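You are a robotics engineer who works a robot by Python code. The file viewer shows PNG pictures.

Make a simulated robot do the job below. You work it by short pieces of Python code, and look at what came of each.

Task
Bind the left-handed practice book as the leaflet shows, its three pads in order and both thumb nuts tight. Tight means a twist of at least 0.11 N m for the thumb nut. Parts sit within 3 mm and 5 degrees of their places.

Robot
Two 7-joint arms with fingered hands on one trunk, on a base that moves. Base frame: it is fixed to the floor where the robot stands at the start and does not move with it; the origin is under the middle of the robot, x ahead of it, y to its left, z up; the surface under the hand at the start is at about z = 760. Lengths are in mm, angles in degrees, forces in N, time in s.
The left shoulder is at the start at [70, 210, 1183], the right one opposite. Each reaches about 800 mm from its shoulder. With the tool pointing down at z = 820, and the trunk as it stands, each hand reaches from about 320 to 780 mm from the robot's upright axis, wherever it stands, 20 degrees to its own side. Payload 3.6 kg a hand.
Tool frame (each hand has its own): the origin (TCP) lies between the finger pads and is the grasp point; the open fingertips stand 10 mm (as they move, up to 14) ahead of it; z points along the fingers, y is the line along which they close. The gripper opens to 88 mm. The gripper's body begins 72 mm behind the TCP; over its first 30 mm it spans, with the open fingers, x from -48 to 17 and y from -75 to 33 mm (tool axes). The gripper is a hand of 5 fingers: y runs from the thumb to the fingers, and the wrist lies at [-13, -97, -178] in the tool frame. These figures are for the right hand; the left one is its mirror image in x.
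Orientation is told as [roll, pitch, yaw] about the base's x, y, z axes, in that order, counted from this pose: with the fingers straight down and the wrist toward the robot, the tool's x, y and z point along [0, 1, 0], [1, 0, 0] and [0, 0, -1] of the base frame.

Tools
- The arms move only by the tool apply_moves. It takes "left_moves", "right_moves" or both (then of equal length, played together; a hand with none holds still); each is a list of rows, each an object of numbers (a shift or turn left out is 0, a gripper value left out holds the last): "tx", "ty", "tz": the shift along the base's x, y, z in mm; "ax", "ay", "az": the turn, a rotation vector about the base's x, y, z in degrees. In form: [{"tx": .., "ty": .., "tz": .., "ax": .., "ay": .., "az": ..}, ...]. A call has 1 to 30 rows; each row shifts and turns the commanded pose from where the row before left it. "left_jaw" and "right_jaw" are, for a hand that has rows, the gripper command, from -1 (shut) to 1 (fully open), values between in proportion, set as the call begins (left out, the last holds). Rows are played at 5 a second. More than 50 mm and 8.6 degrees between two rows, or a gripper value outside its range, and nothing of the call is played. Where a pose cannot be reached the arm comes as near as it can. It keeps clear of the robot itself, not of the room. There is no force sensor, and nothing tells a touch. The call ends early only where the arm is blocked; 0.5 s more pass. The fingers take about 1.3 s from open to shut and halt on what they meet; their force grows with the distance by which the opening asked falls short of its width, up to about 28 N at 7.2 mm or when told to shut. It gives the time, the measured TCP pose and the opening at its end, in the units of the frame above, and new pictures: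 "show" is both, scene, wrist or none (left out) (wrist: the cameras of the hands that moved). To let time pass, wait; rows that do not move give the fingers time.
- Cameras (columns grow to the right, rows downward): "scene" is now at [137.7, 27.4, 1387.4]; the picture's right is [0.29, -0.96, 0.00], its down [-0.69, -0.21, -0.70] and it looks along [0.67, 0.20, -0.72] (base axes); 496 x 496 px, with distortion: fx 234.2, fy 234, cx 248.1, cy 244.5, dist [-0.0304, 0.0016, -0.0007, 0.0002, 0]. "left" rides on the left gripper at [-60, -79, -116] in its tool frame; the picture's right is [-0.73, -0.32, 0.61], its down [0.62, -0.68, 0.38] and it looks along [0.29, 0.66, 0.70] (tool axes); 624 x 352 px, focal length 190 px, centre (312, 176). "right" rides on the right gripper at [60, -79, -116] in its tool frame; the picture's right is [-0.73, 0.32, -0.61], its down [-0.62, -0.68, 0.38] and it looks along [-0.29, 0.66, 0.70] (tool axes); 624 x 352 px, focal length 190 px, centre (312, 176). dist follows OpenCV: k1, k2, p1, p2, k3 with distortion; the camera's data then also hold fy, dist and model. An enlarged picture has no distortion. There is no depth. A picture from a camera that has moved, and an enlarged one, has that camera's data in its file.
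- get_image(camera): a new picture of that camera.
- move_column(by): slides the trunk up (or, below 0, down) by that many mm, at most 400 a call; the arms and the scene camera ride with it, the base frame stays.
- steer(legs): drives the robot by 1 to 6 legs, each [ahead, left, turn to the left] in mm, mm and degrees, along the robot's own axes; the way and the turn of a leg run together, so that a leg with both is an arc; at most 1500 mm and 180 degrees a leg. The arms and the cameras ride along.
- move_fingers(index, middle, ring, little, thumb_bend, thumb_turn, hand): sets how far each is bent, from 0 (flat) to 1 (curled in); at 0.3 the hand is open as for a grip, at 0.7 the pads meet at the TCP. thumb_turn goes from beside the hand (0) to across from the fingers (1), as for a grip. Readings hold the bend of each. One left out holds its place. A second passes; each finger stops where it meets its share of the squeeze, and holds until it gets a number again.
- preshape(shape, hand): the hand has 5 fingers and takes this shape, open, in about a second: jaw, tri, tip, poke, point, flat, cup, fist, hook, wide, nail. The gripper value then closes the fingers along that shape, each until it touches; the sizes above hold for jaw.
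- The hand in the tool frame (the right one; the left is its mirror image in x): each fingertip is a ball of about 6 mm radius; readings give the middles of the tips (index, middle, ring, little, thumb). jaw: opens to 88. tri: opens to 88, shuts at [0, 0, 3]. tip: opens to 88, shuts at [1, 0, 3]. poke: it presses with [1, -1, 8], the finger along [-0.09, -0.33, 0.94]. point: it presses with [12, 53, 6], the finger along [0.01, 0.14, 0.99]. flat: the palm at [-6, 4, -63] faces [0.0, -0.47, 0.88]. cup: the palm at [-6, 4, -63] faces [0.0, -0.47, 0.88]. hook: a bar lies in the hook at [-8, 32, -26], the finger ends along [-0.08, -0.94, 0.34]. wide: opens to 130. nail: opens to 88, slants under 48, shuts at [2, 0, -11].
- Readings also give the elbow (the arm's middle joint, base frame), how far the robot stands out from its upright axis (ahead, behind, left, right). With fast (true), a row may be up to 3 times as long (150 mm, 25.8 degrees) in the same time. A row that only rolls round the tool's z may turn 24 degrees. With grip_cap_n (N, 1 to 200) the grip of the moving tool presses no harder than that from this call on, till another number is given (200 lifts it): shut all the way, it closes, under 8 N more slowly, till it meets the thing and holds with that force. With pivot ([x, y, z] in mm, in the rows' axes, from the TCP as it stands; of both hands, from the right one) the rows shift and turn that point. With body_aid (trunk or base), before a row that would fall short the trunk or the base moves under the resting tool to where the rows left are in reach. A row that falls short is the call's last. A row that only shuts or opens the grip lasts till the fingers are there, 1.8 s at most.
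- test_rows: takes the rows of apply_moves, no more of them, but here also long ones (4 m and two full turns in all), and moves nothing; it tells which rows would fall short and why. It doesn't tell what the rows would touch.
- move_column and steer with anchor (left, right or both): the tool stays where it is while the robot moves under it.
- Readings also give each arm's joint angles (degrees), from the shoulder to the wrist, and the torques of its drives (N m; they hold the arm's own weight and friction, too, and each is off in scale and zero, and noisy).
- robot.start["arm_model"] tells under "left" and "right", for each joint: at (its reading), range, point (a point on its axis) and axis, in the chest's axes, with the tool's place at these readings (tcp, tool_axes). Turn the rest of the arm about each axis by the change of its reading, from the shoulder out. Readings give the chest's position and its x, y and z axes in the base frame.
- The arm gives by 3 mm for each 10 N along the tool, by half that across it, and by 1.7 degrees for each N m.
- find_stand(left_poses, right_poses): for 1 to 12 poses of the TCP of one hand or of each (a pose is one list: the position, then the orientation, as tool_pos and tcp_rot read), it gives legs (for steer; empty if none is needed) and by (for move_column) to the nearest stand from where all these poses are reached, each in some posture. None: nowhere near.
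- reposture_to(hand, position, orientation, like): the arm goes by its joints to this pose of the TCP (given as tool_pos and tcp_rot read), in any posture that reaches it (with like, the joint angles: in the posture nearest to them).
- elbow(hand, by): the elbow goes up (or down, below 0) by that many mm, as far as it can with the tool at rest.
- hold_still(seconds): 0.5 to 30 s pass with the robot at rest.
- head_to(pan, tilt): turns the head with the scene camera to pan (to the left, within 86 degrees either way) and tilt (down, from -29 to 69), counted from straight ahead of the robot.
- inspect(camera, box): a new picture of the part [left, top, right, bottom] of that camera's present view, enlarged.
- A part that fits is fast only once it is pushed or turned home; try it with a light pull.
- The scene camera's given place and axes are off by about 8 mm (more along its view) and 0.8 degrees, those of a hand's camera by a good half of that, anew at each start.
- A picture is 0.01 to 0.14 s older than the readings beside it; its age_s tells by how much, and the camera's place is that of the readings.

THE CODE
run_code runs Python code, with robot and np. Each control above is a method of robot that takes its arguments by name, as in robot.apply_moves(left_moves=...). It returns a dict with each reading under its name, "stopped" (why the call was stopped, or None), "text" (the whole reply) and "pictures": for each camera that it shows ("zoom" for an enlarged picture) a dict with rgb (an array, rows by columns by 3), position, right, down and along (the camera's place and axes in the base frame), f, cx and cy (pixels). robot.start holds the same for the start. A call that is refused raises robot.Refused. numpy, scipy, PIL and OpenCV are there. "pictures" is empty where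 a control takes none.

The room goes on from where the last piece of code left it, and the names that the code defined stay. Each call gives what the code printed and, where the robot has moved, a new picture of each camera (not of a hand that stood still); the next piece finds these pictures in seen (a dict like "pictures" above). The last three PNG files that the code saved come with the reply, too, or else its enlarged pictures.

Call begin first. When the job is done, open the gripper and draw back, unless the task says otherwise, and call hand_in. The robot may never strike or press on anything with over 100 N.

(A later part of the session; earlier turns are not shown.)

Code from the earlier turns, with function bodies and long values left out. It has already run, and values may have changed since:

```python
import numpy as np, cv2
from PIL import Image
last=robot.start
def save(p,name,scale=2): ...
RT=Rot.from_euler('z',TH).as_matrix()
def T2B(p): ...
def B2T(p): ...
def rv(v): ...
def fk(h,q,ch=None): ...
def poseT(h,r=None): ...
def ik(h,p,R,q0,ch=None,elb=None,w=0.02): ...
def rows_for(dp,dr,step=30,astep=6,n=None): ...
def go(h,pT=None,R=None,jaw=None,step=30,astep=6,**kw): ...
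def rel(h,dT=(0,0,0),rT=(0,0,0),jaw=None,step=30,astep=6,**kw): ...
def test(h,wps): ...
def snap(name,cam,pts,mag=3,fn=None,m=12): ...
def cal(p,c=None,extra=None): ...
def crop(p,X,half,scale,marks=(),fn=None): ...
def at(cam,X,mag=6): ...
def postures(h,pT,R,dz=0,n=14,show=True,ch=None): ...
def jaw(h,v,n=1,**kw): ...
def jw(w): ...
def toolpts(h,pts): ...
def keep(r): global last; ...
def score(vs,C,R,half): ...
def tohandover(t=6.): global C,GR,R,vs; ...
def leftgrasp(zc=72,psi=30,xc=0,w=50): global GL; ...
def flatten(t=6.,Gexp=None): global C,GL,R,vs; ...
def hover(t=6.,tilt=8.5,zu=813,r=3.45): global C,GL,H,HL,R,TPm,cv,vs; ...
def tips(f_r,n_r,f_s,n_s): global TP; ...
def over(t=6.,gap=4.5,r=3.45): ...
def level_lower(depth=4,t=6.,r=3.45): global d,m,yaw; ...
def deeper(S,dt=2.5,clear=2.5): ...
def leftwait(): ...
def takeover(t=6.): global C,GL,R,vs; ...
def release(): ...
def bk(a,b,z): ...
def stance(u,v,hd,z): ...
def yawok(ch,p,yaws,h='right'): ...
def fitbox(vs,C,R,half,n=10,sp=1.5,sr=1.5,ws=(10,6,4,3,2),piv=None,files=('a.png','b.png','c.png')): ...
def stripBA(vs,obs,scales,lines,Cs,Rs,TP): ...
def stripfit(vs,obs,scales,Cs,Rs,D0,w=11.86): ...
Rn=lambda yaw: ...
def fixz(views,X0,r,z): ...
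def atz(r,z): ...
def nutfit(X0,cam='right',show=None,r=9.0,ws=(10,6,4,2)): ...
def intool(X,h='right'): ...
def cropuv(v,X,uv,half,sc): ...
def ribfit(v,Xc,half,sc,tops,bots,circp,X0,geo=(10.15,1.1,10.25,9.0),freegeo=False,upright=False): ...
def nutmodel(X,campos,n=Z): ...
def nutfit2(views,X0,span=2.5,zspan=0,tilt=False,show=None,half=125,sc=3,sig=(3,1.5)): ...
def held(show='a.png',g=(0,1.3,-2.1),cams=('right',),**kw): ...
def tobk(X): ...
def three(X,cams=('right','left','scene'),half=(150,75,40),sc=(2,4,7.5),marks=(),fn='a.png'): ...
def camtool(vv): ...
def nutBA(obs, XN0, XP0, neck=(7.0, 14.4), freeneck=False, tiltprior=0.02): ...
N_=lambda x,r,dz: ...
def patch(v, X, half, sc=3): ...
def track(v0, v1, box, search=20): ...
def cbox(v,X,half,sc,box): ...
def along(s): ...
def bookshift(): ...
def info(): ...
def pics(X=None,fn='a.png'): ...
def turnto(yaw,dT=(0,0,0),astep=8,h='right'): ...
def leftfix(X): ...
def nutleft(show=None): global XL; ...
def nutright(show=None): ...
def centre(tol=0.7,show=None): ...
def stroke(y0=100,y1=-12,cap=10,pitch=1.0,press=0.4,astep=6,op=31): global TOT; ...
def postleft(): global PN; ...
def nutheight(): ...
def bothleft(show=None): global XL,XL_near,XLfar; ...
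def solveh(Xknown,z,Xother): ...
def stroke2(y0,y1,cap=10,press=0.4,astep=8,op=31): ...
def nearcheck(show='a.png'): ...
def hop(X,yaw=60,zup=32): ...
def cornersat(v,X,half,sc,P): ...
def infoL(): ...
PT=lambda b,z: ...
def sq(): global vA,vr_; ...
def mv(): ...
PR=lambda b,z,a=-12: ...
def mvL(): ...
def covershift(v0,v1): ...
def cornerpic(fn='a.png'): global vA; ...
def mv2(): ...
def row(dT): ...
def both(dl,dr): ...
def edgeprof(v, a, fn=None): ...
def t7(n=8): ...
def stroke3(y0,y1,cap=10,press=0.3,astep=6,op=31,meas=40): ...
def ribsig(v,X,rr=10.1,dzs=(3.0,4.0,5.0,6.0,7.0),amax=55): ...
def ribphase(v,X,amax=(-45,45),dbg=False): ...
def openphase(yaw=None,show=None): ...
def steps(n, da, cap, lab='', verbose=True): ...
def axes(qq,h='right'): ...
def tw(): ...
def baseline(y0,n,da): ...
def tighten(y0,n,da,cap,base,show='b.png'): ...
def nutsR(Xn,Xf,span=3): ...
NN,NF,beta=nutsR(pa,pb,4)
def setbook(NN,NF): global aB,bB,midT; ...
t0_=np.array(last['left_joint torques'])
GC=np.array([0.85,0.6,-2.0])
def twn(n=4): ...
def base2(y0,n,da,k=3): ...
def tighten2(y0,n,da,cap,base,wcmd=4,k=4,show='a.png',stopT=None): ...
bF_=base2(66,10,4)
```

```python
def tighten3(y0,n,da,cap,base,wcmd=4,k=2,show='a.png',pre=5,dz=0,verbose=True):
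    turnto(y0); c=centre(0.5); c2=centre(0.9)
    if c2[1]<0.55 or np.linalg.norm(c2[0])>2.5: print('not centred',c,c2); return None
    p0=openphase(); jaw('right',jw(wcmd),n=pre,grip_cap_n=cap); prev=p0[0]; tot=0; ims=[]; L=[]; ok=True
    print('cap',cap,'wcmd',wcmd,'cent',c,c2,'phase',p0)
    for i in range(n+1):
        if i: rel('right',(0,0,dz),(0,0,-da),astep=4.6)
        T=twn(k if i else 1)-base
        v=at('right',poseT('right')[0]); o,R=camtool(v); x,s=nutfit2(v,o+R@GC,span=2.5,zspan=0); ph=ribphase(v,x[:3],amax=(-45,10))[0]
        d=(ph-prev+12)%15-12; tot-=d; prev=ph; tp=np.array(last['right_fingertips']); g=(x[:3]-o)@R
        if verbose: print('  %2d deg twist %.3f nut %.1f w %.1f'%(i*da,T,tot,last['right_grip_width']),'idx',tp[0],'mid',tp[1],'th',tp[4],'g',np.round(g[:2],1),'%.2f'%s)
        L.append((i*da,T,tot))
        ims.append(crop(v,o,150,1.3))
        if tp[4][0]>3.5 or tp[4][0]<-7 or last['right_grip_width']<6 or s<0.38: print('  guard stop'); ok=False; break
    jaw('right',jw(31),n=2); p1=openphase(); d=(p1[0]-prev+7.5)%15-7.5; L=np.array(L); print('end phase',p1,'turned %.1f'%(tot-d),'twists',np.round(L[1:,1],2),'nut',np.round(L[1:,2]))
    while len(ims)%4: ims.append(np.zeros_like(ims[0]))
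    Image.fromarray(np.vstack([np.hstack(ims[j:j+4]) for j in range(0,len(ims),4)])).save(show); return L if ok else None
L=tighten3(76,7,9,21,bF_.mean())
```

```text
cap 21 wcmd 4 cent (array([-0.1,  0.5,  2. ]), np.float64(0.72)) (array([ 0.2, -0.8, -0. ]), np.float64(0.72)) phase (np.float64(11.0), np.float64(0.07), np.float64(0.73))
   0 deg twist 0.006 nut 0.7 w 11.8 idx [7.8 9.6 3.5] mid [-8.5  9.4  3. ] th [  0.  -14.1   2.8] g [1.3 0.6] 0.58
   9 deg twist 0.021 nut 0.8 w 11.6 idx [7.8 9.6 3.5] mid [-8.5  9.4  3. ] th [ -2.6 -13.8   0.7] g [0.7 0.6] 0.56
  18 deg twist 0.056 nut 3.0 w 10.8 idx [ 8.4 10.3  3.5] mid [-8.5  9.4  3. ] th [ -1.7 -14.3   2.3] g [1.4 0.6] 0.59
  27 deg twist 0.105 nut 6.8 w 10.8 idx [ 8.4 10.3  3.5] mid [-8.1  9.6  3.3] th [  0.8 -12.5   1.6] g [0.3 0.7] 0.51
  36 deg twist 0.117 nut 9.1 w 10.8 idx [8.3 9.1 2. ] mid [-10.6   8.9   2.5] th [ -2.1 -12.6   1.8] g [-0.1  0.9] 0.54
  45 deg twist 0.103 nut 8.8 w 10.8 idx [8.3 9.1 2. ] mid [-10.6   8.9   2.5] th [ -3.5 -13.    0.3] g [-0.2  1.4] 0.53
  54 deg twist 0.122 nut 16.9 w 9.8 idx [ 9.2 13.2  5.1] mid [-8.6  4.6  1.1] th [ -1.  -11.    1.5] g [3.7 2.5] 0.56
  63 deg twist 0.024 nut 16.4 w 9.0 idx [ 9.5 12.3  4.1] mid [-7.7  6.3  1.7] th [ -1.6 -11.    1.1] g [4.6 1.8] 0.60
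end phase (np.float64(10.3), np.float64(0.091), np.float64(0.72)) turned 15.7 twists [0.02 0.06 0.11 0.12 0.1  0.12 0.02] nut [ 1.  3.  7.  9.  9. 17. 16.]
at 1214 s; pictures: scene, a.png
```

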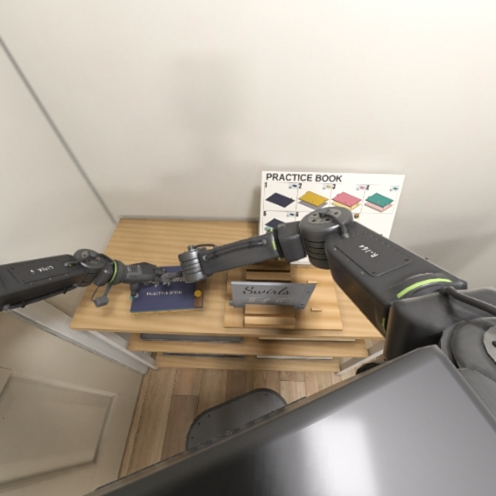

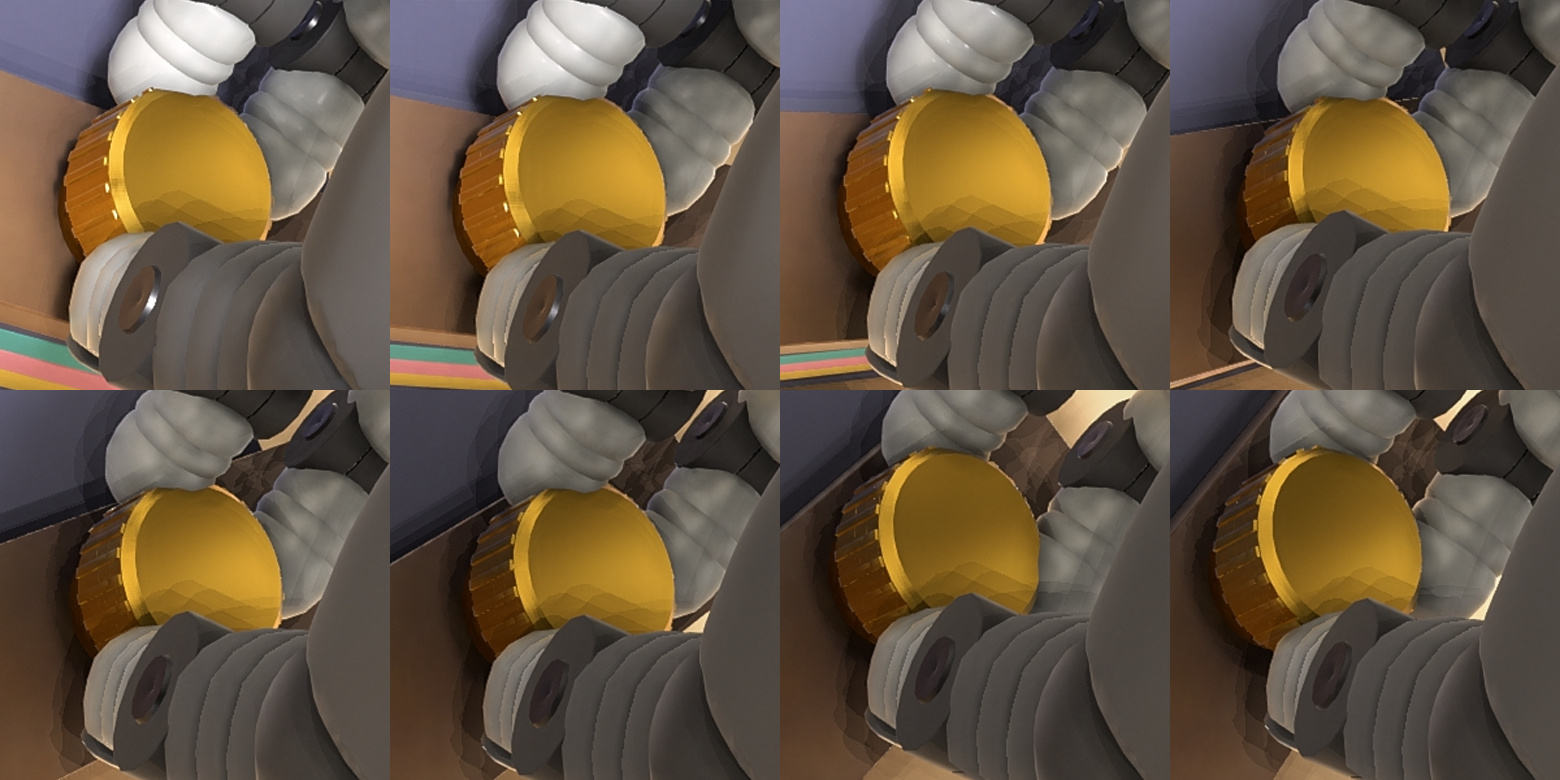

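```python
def nutopen():
    v=at('right',poseT('right')[0]); o,R=camtool(v); x,s=nutfit2(v,o+R@GC,span=3.5,zspan=2); ph,a=ribphase(v,x[:3]); return (x[:3]-o)@R,R,s,ph
def ratchet(y0,ang,cap,base,wcmd=4,gc=(0.85,0.6,-2.0),astep=8.6,pre=3,shift=(0,0,0),ims=None,op=31):
    global GC
    GC=np.array(gc,float); turnto(y0)
    for j in range(3):
        g,R,s,p0=nutopen()
        if s<0.55 or np.linalg.norm(g-GC)>7: print('lost nut',g,s); return None
        if np.linalg.norm(g-GC)<0.9 or j==2: break
        rel('right',R@(g-GC))
    jaw('right',jw(wcmd),n=pre,grip_cap_n=cap); w0=last['right_grip_width']
    rel('right',R@np.array(shift,float),(0,0,-ang),astep=astep); T=tw()-base; tp=np.array(last['right_fingertips']); w1=last['right_grip_width']
    v=at('right',poseT('right')[0]) if ims is not None else None
    T2=twn(2)-base
    jaw('right',jw(op),n=2)
    if ims is not None: ims.append(crop(v,camtool(v)[0],150,1.3))
    g1,R,s,p1=nutopen(); d=(p0-p1+1.5)%15-1.5
    print('cap %g w %g gc %s: turned %.1f twist %.2f %.2f w %.1f %.1f'%(cap,wcmd,gc,d,T,T2,w0,w1),'idx',tp[0],'mid',tp[1],'th',tp[4],'g0',np.round(g-GC,1),'g1',np.round(g1-GC,1),'%.2f'%s)
    if s<0.55 or w1<6: return None
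    return d,T,T2
def sheet(ims,fn='a.png',n=4):
    ims=list(ims)
    while len(ims)%n: ims.append(np.zeros_like(ims[0]))
    Image.fromarray(np.vstack([np.hstack(ims[j:j+n]) for j in range(0,len(ims),n)])).save(fn)
ims=[]; B0=bF_.mean()
for cap,z in ((19,-1.0),(19,-2.0),(24,-1.0),(24,-2.0)):
    r_=ratchet(66,25.5,cap,B0,gc=(0.6,0.6,z),ims=ims)
    if r_ is None: break
sheet(ims)
```

```text
cap 19 w 4 gc (0.6, 0.6, -1.0): turned 0.9 twist 0.09 0.08 w 8.9 8.8 idx [8.2 9.9 2.6] mid [-6.1 11.8  3.3] th [ -4.5 -12.7   2.9] g0 [ 0.3 -0.5 -0.1] g1 [ 0.3 -4.   0.4] 0.67
cap 19 w 4 gc (0.6, 0.6, -2.0): turned 1.0 twist 0.04 0.03 w 14.0 11.3 idx [ 7.4 11.   2.4] mid [-8.  10.4  2.6] th [ -0.8 -13.5   1.5] g0 [-0.3 -0.1 -0.1] g1 [-0.2  0.6 -0.4] 0.73
cap 24 w 4 gc (0.6, 0.6, -1.0): turned 0.3 twist 0.03 0.02 w 8.8 8.7 idx [10.5  5.2  2.3] mid [-4.1 12.6  3.8] th [ -1.1 -11.8   2.1] g0 [-0.3  0.2 -0.8] g1 [-0.  -1.  -1.3] 0.72
cap 24 w 4 gc (0.6, 0.6, -2.0): turned 0.8 twist 0.06 0.06 w 12.9 11.5 idx [ 6.1 11.5  3.2] mid [-8.1 11.2  3.6] th [ -5.2 -12.4   1.4] g0 [ 0.5 -0.2 -0.1] g1 [-0.5  0.2 -0.7] 0.73
at 1264 s; pictures: scene, right, a.png
```

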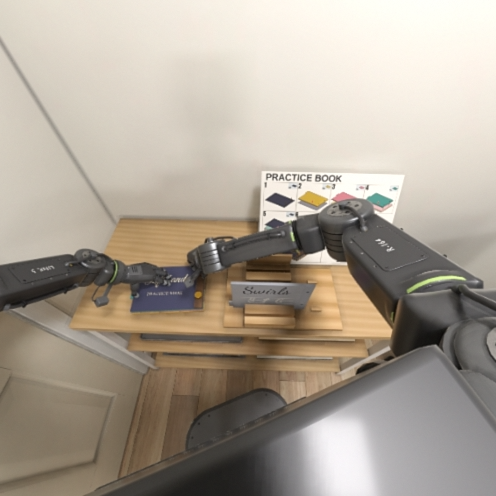

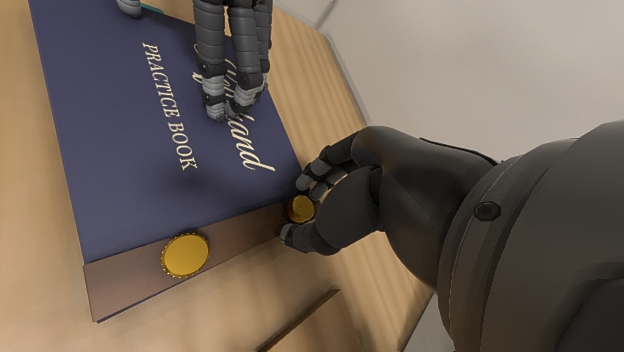

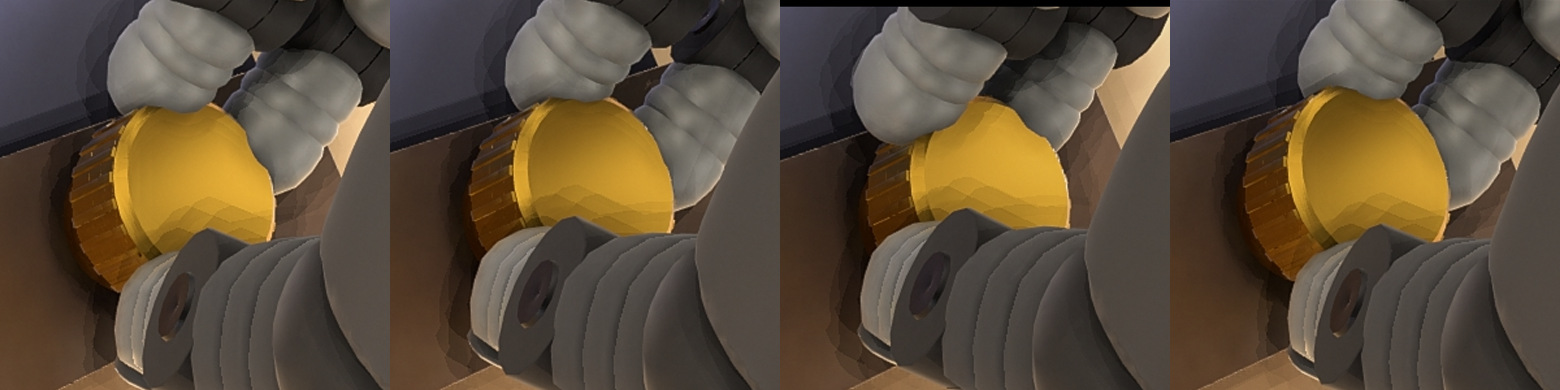

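```python
turnto(60); GC=np.array([0.85,0.6,-2.0]); ph_far=[nutopen()[3]]
v=at('right',NF); x,s=nutfit2(v,NF+[-2,-2,0],span=5,zspan=2); o,R=camtool(v); NF=x[:3]-R@[0.87,0.7,0]; print('far nut',NF,s,ph_far,poseT('right')[0])
rel('right',(0,0,45),step=12)
r=keep(robot.preshape(shape='tip',hand='right')); keep(robot.hold_still(seconds=1)); print(last['right_fingertips'],last['right_bend'])
for w in (32,18,10):
    jaw('right',jw(w),n=3,grip_cap_n=15); print(w,last['right_grip_width'],last['right_fingertips'])
jaw('right',jw(34),n=2)
def Rt(yaw,psi):
    R0=Rn(yaw); return rv(R0[:,1]*psi)@R0 if (rv(R0[:,1]*psi)@R0)[2,0]<0 else rv(-R0[:,1]*psi)@R0
print(np.round(Rt(60,50),2))
for nm,N in (('far',NF),('near',NN)):
  for yw in (70,35):
    print(nm,yw); _=postures('right',N+[0,0,-3],Rt(yw,50),n=10)
```

```text
far nut [747.602 134.202 809.201] 0.7239210641771184 [np.float64(8.358081166105588)] [747.592 133.208 806.7  ]
[[1.2, 49.0, 2.0], [-8.7, -2.6, -38.7], [-20.3, -5.8, -46.7], [-30.7, -7.7, -52.5], [-0.6, -49.2, 0.7]] [0.31, 0.93, 0.95, 0.97, 0.33, 0.98]
32 32.2 [[0.3, 22.0, 3.4], [-7.0, -3.4, -38.8], [-20.3, -5.8, -46.7], [-30.7, -7.7, -52.5], [0.0, -23.7, 2.4]]
18 16.0 [[-0.7, 14.2, 3.2], [-6.5, -3.1, -39.9], [-20.3, -5.8, -46.7], [-30.7, -7.7, -52.5], [0.4, -15.0, 2.5]]
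10 8.0 [[0.3, 10.9, 3.5], [-6.5, -3.1, -39.9], [-20.3, -5.8, -46.7], [-30.7, -7.7, -52.5], [0.4, -11.6, 3.0]]
[[-0.56  0.5   0.66]
 [ 0.32  0.87 -0.38]
 [-0.77 -0.   -0.64]]
far 70
  m  19 [  7.  -4. -32.  84. -38. -44. -17.] [ 423. -150.  948.]
  m  14 [  4.  -9. -26.  84. -39. -40. -24.] [ 402. -133.  949.]
  m  11 [  3. -12. -22.  84. -39. -38. -29.] [ 390. -122.  951.]
  m  29 [ 16.   6. -48.  84. -33. -52.  -2.] [ 479. -181.  957.]
  m   5 [  0. -18. -15.  84. -39. -33. -38.] [370. -99. 959.]
  m  27 [ 18.   8. -52.  84. -32. -54.   2.] [ 492. -186.  961.]
  m   1 [ -1. -22. -11.  84. -38. -31. -44.] [360. -86. 965.]
  m  24 [ 24.  12. -61.  84. -28. -57.  10.] [ 523. -193.  974.]
  m  20 [ 31.  15. -71.  84. -24. -61.  17.] [ 552. -196.  992.]
  m  15 [ 45.  17. -92.  84. -16. -66.  33.] [ 602. -187. 1034.]
far 35
  m   7 [ 20. -16. -37.  60. -58. -72.  22.] [458. -70. 983.]
  m   7 [ 22. -14. -41.  60. -55. -74.  23.] [466. -74. 983.]
  m   1 [ 16. -22. -25.  60. -70. -65.  18.] [430. -52. 986.]
  m   2 [ 26.  -9. -51.  60. -45. -79.  27.] [492. -84. 988.]
  m   2 [ 26.  -9. -52.  60. -45. -79.  27.] [493. -85. 988.]
  m   1 [ 27.  -9. -53.  60. -43. -80.  28.] [496. -86. 989.]
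  m   1 [ 27.  -9. -53.  60. -43. -80.  28.] [496. -86. 989.]
  m   1 [ 27.  -9. -53.  60. -43. -80.  28.] [496. -86. 989.]
near 70
  m  24 [  1.   1. -45.  93. -45. -52.  -6.] [ 399. -183.  941.]
  m  25 [  4.   4. -50.  93. -43. -56.  -2.] [ 420. -191.  942.]
  m  21 [  9.   8. -56.  93. -40. -60.   4.] [ 449. -199.  947.]
  m  20 [ 11.   9. -58.  93. -39. -61.   5.] [ 456. -201.  949.]
  m   8 [-10. -15. -27.  93. -50. -37. -25.] [ 322. -132.  954.]
  m  13 [ 21.  13. -71.  93. -34. -68.  16.] [ 505. -205.  966.]
  m   1 [-14. -22. -20.  93. -49. -31. -35.] [ 299. -106.  968.]
  m  11 [ 25.  15. -76.  93. -31. -70.  20.] [ 524. -204.  975.]
  m  10 [ 27.  15. -78.  93. -30. -71.  22.] [ 532. -203.  979.]
near 35
  m   1 [ 11. -15. -45.  71. -61. -80.  22.] [413. -90. 965.]
  m   1 [ 11. -15. -45.  71. -61. -80.  22.] [413. -90. 965.]
  m   1 [ 11. -15. -45.  71. -61. -80.  22.] [413. -90. 965.]
  m   1 [ 11. -15. -45.  71. -61. -80.  22.] [413. -90. 965.]
  m   2 [ 10. -15. -44.  71. -63. -79.  22.] [409. -88. 965.]
  m   1 [   4.  -22.  -33.   71.  106.   71. -161.] [374. -70. 972.]
  m   1 [   4.  -22.  -33.   71.  106.   71. -161.] [374. -70. 972.]
  m   1 [   4.  -22.  -33.   71.  106.   71. -161.] [374. -70. 972.]
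  m   1 [  4. -22. -33.  71. -74. -71.  19.] [374. -70. 972.]
at 1280 s; pictures: scene, right, 3094_zoom.png, 3096_zoom.png
```

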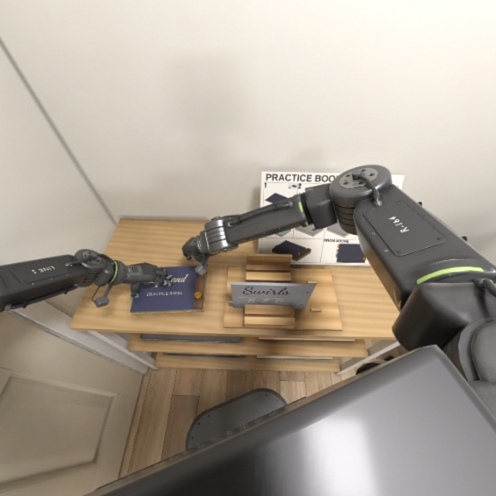

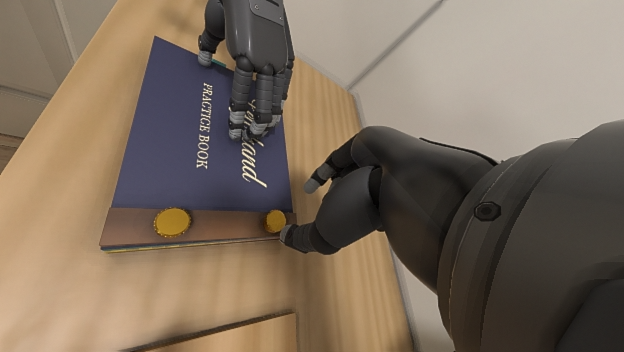

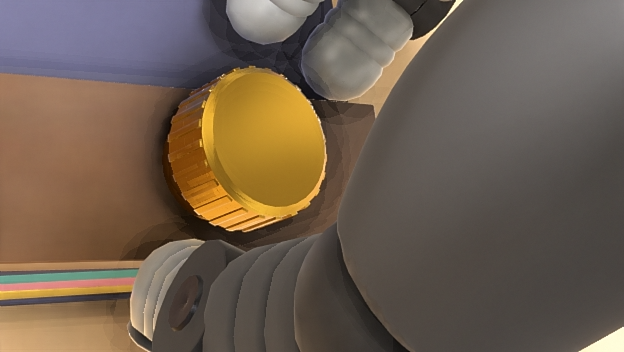

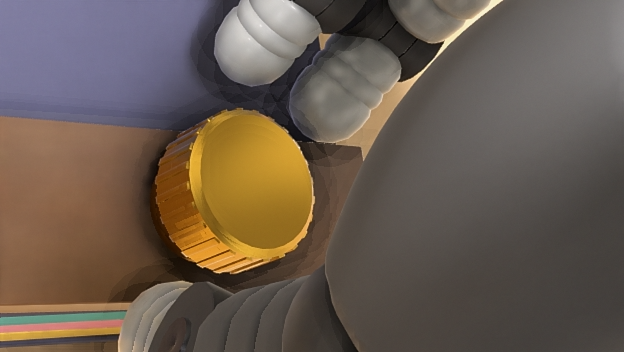

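```python
def padclear(qq):
    p,R,pts=fk('right',np.array(qq,float)); e,w,t=B2T(pts[3]),B2T(pts[5]),B2T(p); c=t+RT.T@R@np.array([60,-79,-116.])
    def dist(P): return np.linalg.norm(P-np.clip(P,[645,-183,770],[653,27,918]),axis=-1)
    S=np.linspace(0,1,30)[:,None]
    return round(float(dist(e+(w-e)*S).min())),round(float(dist(w+(t-w)*S).min())),round(float(dist(c))),np.round(e),np.round(w)
PSI=48; GT=np.array([0.2,-0.3,3.0])
def tgt(N,yaw,up=0): R=Rt(yaw,PSI); return N+[0,0,-5.0+up]-R@GT,R
NF=np.array([747.6,133.8,807.5])
p1,R1=tgt(NF,60,90)
q1,e=ik('right',T2B(p1),RT@R1,np.array([30,8,-60,85,-30,-60,10.]),w=0.003); print(np.round(q1),e,padclear(q1))
_=postures('right',p1,R1,n=12)
q0=np.array(last['right_joint angles'])
for t in np.linspace(0,1,6): qq=q0+(q1-q0)*t; print(np.round(B2T(fk('right',qq)[0])),padclear(qq))
for yw in (62,50,35):
    p2,R2=tgt(NF,yw); q2,e=ik('right',T2B(p2),RT@R2,q1,w=0.003); print(yw,np.round(q2),round(e,1),padclear(q2))
test('right',[(p1,R1),tgt(NF,60,0),tgt(NF,40,0)])
```

```text
[ 27.   9. -57.  96. -24. -78.   4.] 8.477318398398789e-05 (117, 106, 114, array([ 532., -171.,  982.]), array([ 590.,  113., 1023.]))
  m   2 [  3. -21. -22.  96. -45. -54. -32.] [377. -79. 967.]
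  m   7 [ 21.   4. -50.  96. -29. -74.  -3.] [ 502. -161.  968.]
  m   1 [  3. -22. -21.  96. 135.  53. 147.] [373. -76. 969.]
  m   1 [  3. -22. -21.  96. -45. -53. -33.] [374. -76. 969.]
  m   1 [  3. -22. -21.  96. -45. -53. -33.] [374. -76. 969.]
  m   1 [  3. -22. -21.  96. -45. -53. -33.] [374. -76. 969.]
  m   1 [  3. -22. -21.  96. -45. -53. -33.] [374. -76. 969.]
  m   1 [  32.   11.  -63.   96.  159.   80. -171.] [ 554. -176.  994.]
  m   1 [ 33.  12. -64.  96. -20. -80.  10.] [ 558. -177.  997.]
  m   1 [ 33.  12. -64.  96. -20. -80.  10.] [ 558. -177.  997.]
  m   1 [ 33.  12. -64.  96. -20. -80.  10.] [ 558. -177.  997.]
  m   1 [  83.    8. -125.   96. -160.   80. -117.] [ 669. -112. 1193.]
[747. 132. 852.] (125, 96, 83, array([ 678., -214., 1168.]), array([ 707.,   42., 1029.]))
[723. 169. 851.] (115, 98, 99, array([ 663., -198., 1125.]), array([ 666.,   76., 1022.]))
[713. 196. 862.] (117, 115, 122, array([ 640., -186., 1083.]), array([ 632.,  100., 1021.]))
[718. 203. 879.] (118, 130, 136, array([ 610., -178., 1044.]), array([ 608.,  114., 1024.]))
[732. 184. 892.] (116, 130, 134, array([ 574., -173., 1010.]), array([ 595.,  119., 1026.]))
[746. 135. 895.] (117, 106, 114, array([ 532., -171.,  982.]), array([ 590.,  113., 1023.]))
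62 [ 24.   8. -60.  81. -30. -64.  14.] 0.0 (76, 89, 109, array([ 517., -173.,  973.]), array([591., 108., 933.]))
50 [ 26.   2. -59.  74. -34. -72.  21.] 0.0 (89, 111, 137, array([ 511., -138.,  977.]), array([589., 141., 933.]))
35 [ 27.  -8. -54.  61. -41. -80.  29.] 0.0 (105, 131, 171, array([500., -89., 989.]), array([596., 181., 933.]))
every row is in reach
right fingertips at the last pose, as now bent (base frame): [[708.0, 328.0, 802.0], [670.0, 323.0, 837.0], [672.0, 318.0, 852.0], [674.0, 316.0, 863.0], [681.0, 291.0, 803.0]]
at 1282 s; pictures: scene
```

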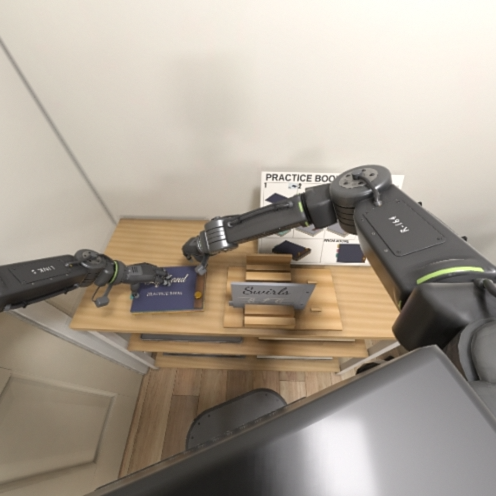

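```python
def clr(): 
    c=padclear(last['right_joint angles']); print('q',np.round(last['right_joint angles']),'clear',c); return c
for ps,up in ((16,50),(32,50),(48,45)):
    R=Rt(58,ps); go('right',NF+[0,0,-5+up]-R@GT,R,step=10,astep=4); c=clr()
    if min(c[:3])<62: break
info()
vs=[at('right',NF,4),at('left',NF+[0,0,15],4),at('scene',NF+[0,0,20],4)]
for v,f in zip(vs,'abc'): save(v,f+'.png',1.5)
```

```text
q [  75.   23. -111.   94.   28.  -52.   60.] clear (121, 92, 94, array([ 676., -191., 1163.]), array([ 664.,   70., 1031.]))
q [  75.   16. -116.   94.   20.  -67.   62.] clear (119, 91, 104, array([ 671., -156., 1159.]), array([ 624.,   94., 1014.]))
q [  73.    8. -122.   88.   13.  -80.   61.] clear (112, 96, 117, array([ 655., -115., 1145.]), array([588., 116., 979.]))
tcp [748.  134.8 849.3] [-48.1  -0.1  57.9] w 31.8 q [  73.    8. -122.   88.   13.  -80.   61.] tq [14.15, -1.18, 4.2, 0.92, -0.51, -0.35, 0.1] el [ 656. -111. 1141.]
at 1289 s; pictures: scene, right, a.png, b.png, c.png
```

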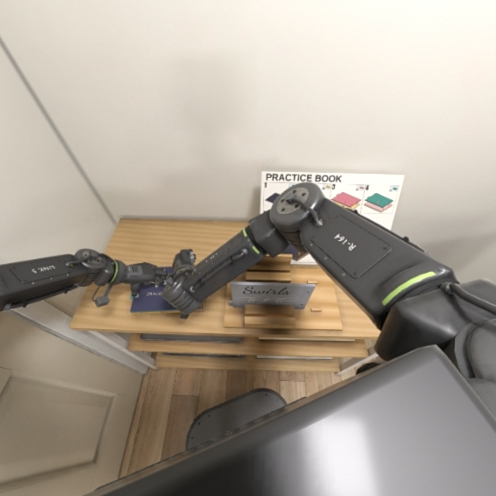

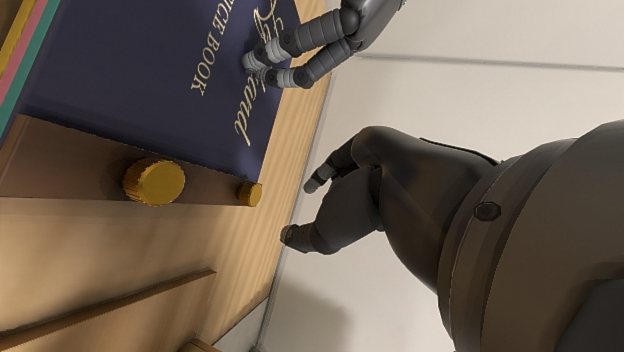

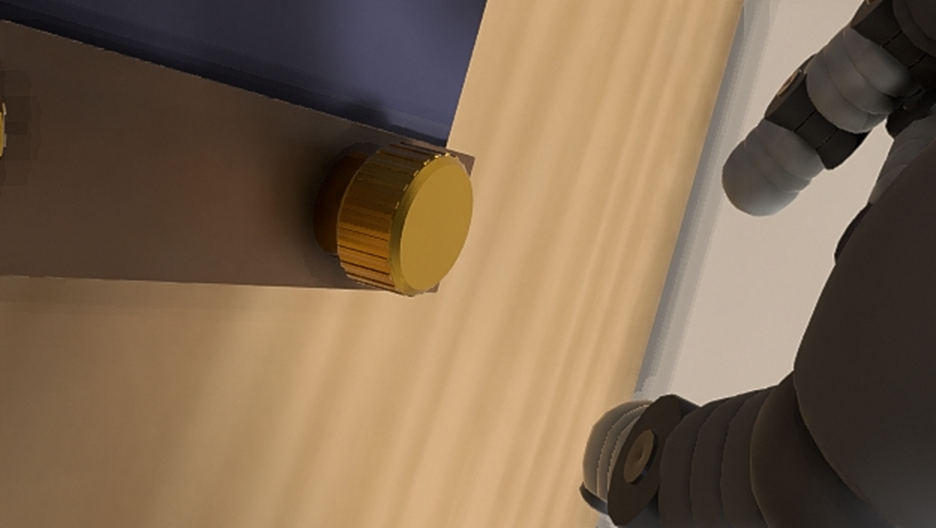

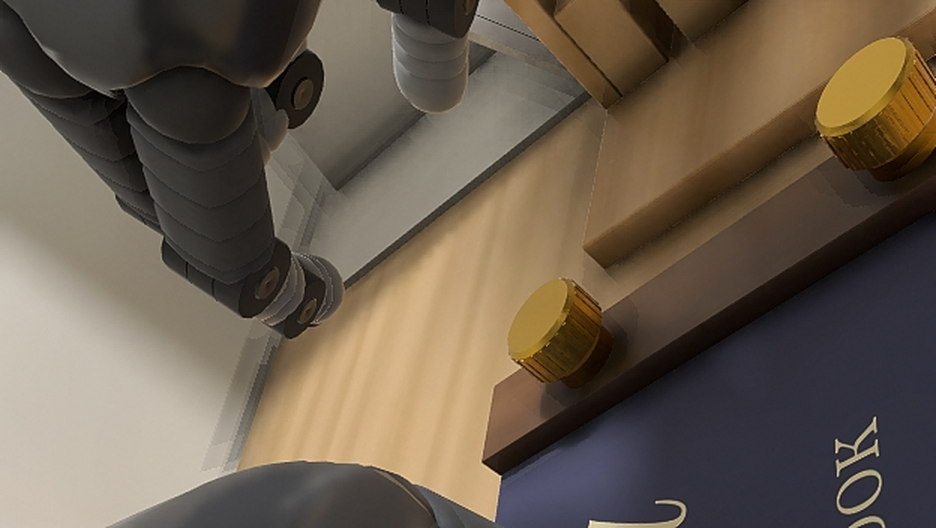

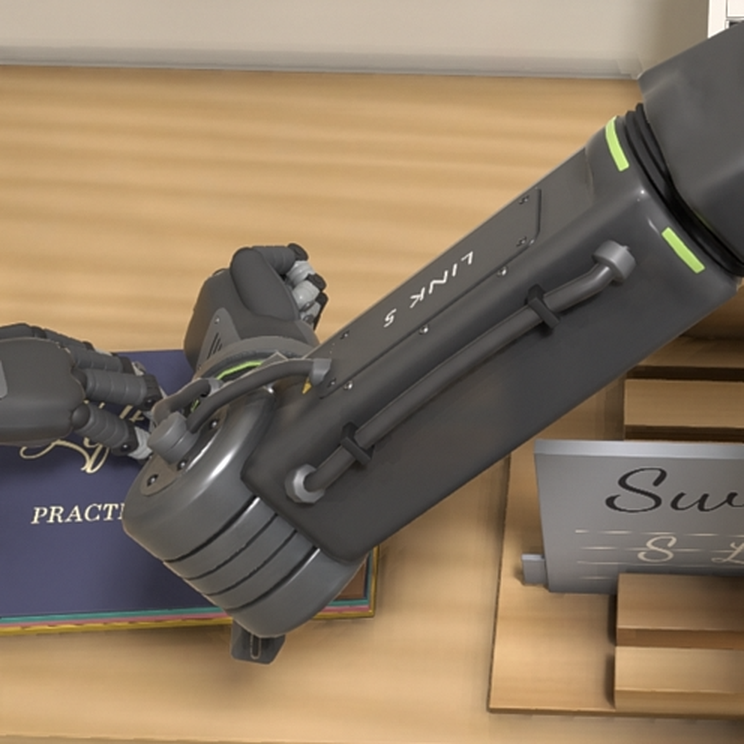

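```python
p2,R2=tgt(NF,62,12); go('right',p2,R2,step=8,astep=3); c=clr(); info()
for yw in (10,-15,-25,-35):
    r=robot.test_rows(right_moves=rows_for(np.array([0,0,-12.]),np.zeros(3),n=1)+rows_for(np.zeros(3),np.array([0,0,yw]),astep=4)); print(yw,r['text'].split('\n')[0][:200])
def tview(N,fn='a.png'):
    vR=at('right',N); vL=at('left',N+[0,0,4]); o,R=camtool(vR)
    xr,sr=nutfit2(vR,N,span=4,zspan=3); xl,sl=nutfit2(vL,N,span=4,sig=(2,1))
    tp=o+(np.array([[0.2,22.5,3.4],[0.2,-23.0,2.4]])+[0.87,0.7,0])@R.T
    Image.fromarray(np.hstack([crop(vR,xr[:3],200,2,[nutmodel(xr[:3],cal(vR)['position'])[0],tp]),crop(vL,xl[:3]+[0,0,3],140,800/280,[nutmodel(xl[:3],cal(vL)['position'])[0]])])).save(fn)
    print('right',np.round(xr[:3],1),round(sr,2),'left',np.round(xl[:3],1),round(sl,2),'mid-head in tool',np.round((xr[:3]-[0,0,5]-o)@R-[0.87,0.7,0],1),'phase',np.round(ribphase(vR,xr[:3]),2)); return vR,vL,xr,xl
vR,vL,xr,xl=tview(NF)
```

```text
q [  67.    9. -120.   85.    6.  -76.   59.] clear (85, 88, 109, array([ 647., -126., 1116.]), array([588., 107., 948.]))
tcp [744.7 135.6 818.8] [-48.2   0.   61.9] w 31.8 q [  67.    9. -120.   85.    6.  -76.   59.] tq [12.51, -0.8, 4.12, 0.91, -0.45, -0.12, -0.01] el [ 649. -123. 1114.]
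10 every row is in reach
-15 every row is in reach
-25 every row is in reach
-35 every row is in reach
right [750. 136. 807.] 0.54 left [745.1 134.7 807.5] 0.61 mid-head in tool [ 8.7  1.3 13.6] phase [8.27 0.08]
at 1293 s; pictures: scene, right, a.png
```

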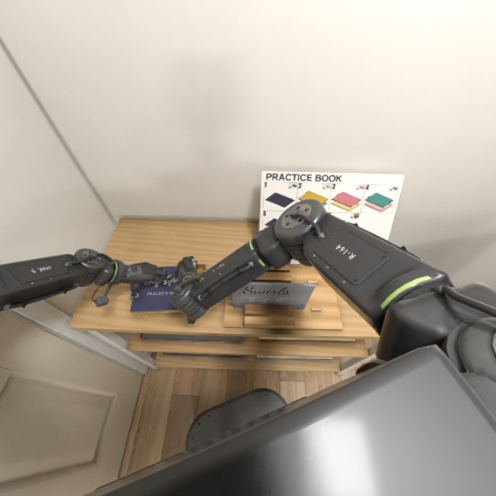

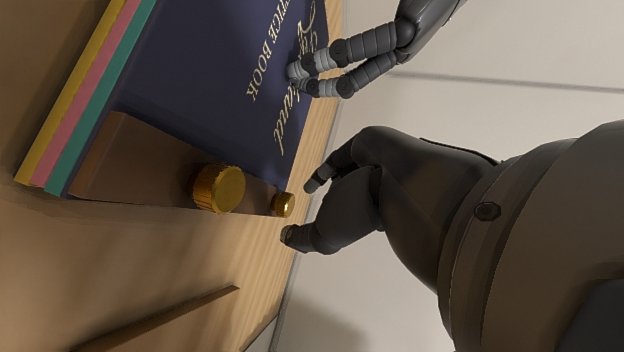

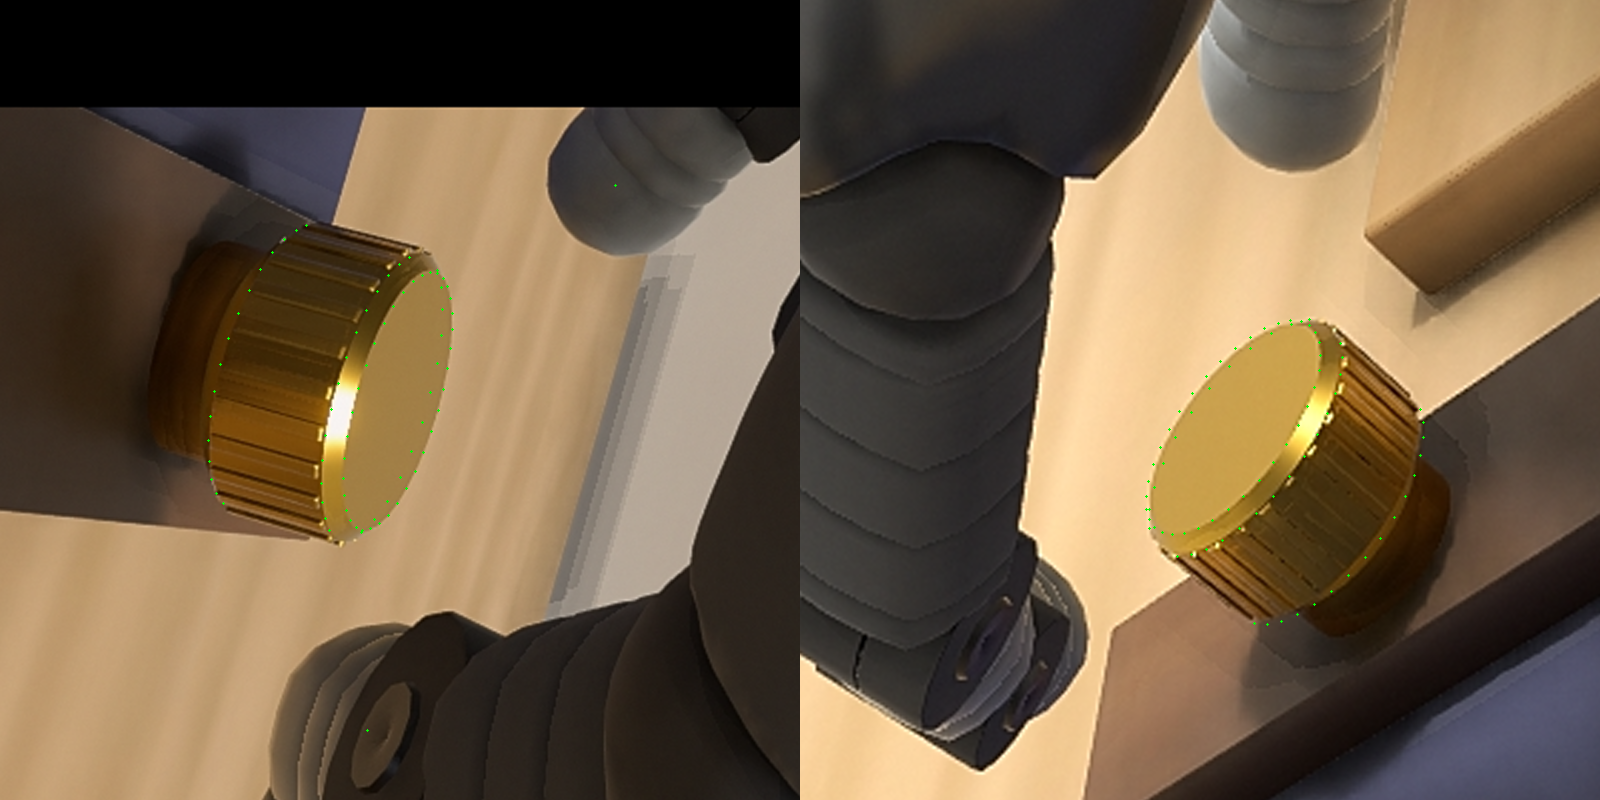

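```python
rel('right',(0.3,0.3,-13.5),step=4); c=clr(); info()
vR,vL,xr,xl=tview(NF)
```

```text
q [  63.   10. -117.   82.    3.  -74.   56.] clear (74, 88, 109, array([ 639., -131., 1098.]), array([589., 106., 934.]))
tcp [744.8 136.3 805.4] [-48.2  -0.1  61.9] w 31.8 q [  63.   10. -117.   82.    3.  -74.   56.] tq [12.44, -0.82, 4.34, 1.33, -0.52, -0.3, 0.07] el [ 641. -128. 1097.]
right [750.3 135.8 807.5] 0.53 left [744.9 134.9 807.5] 0.36 mid-head in tool [-1.4  1.3  4.7] phase [8.74 0.06]
at 1296 s; pictures: scene, right, a.png
```

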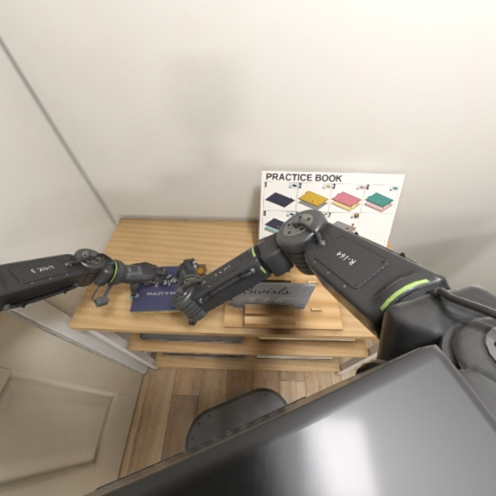

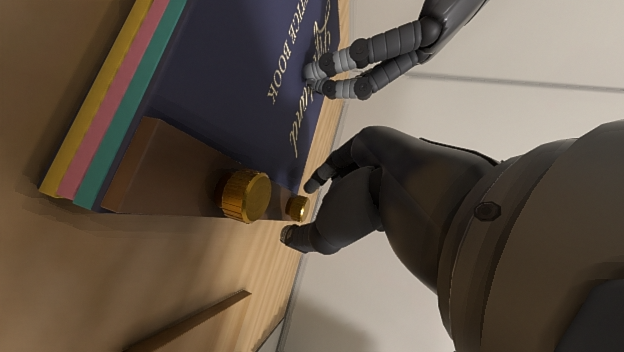

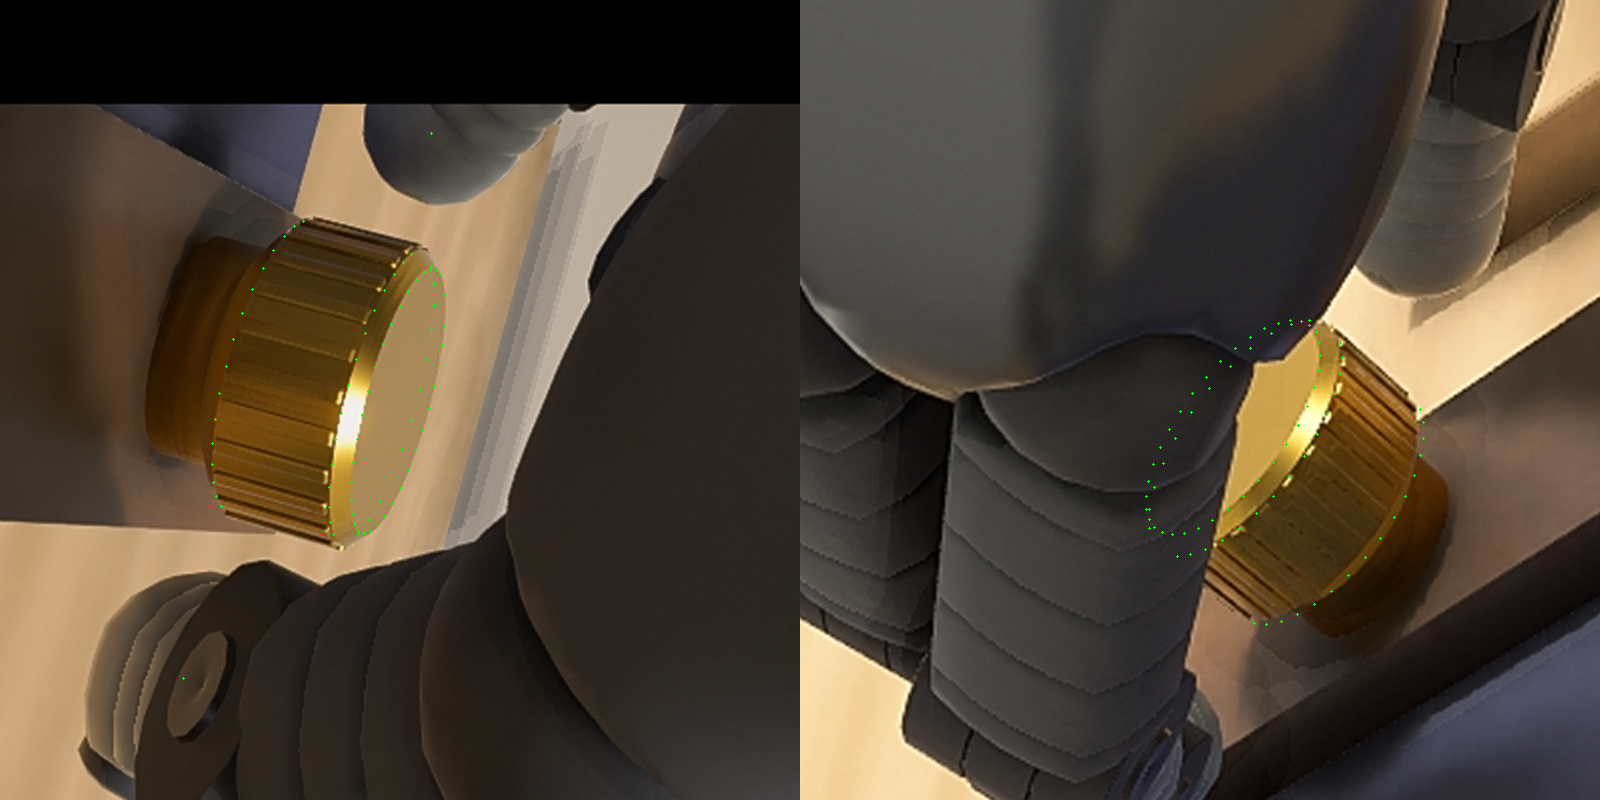

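```python
jaw('right',jw(10),n=5,grip_cap_n=8); print(last['right_grip_width'],last['right_fingertips'][0],last['right_fingertips'][4])
vR=at('right',NF,5); o,R=camtool(vR); xr,sr=nutfit2(vR,xr[:3],span=3,zspan=2); print(xr,sr,np.round((xr[:3]-[0,0,5]-o)@R-[0.87,0.7,0],1))
tp=o+(np.array([last['right_fingertips'][0],last['right_fingertips'][4]])+[0.87,0.7,0])@R.T
crop(vR,xr[:3]-[0,0,5],170,3,[nutmodel(xr[:3],cal(vR)['position'])[0],tp],'a.png')
v=at('scene',NF,6); crop(v,NF,60,7,[],'c.png'); v=at('left',NF,6); crop(v,NF,140,3,[],'b.png');
```

```text
14.3 [0.1, 12.3, 3.7] [0.0, -15.1, 1.8]
[753.134 138.489 806.794   0.      0.   ] 0.4116376509553642 [-1.7  4.8  5.8]
at 1302 s; pictures: scene, right, a.png, c.png, b.png
```

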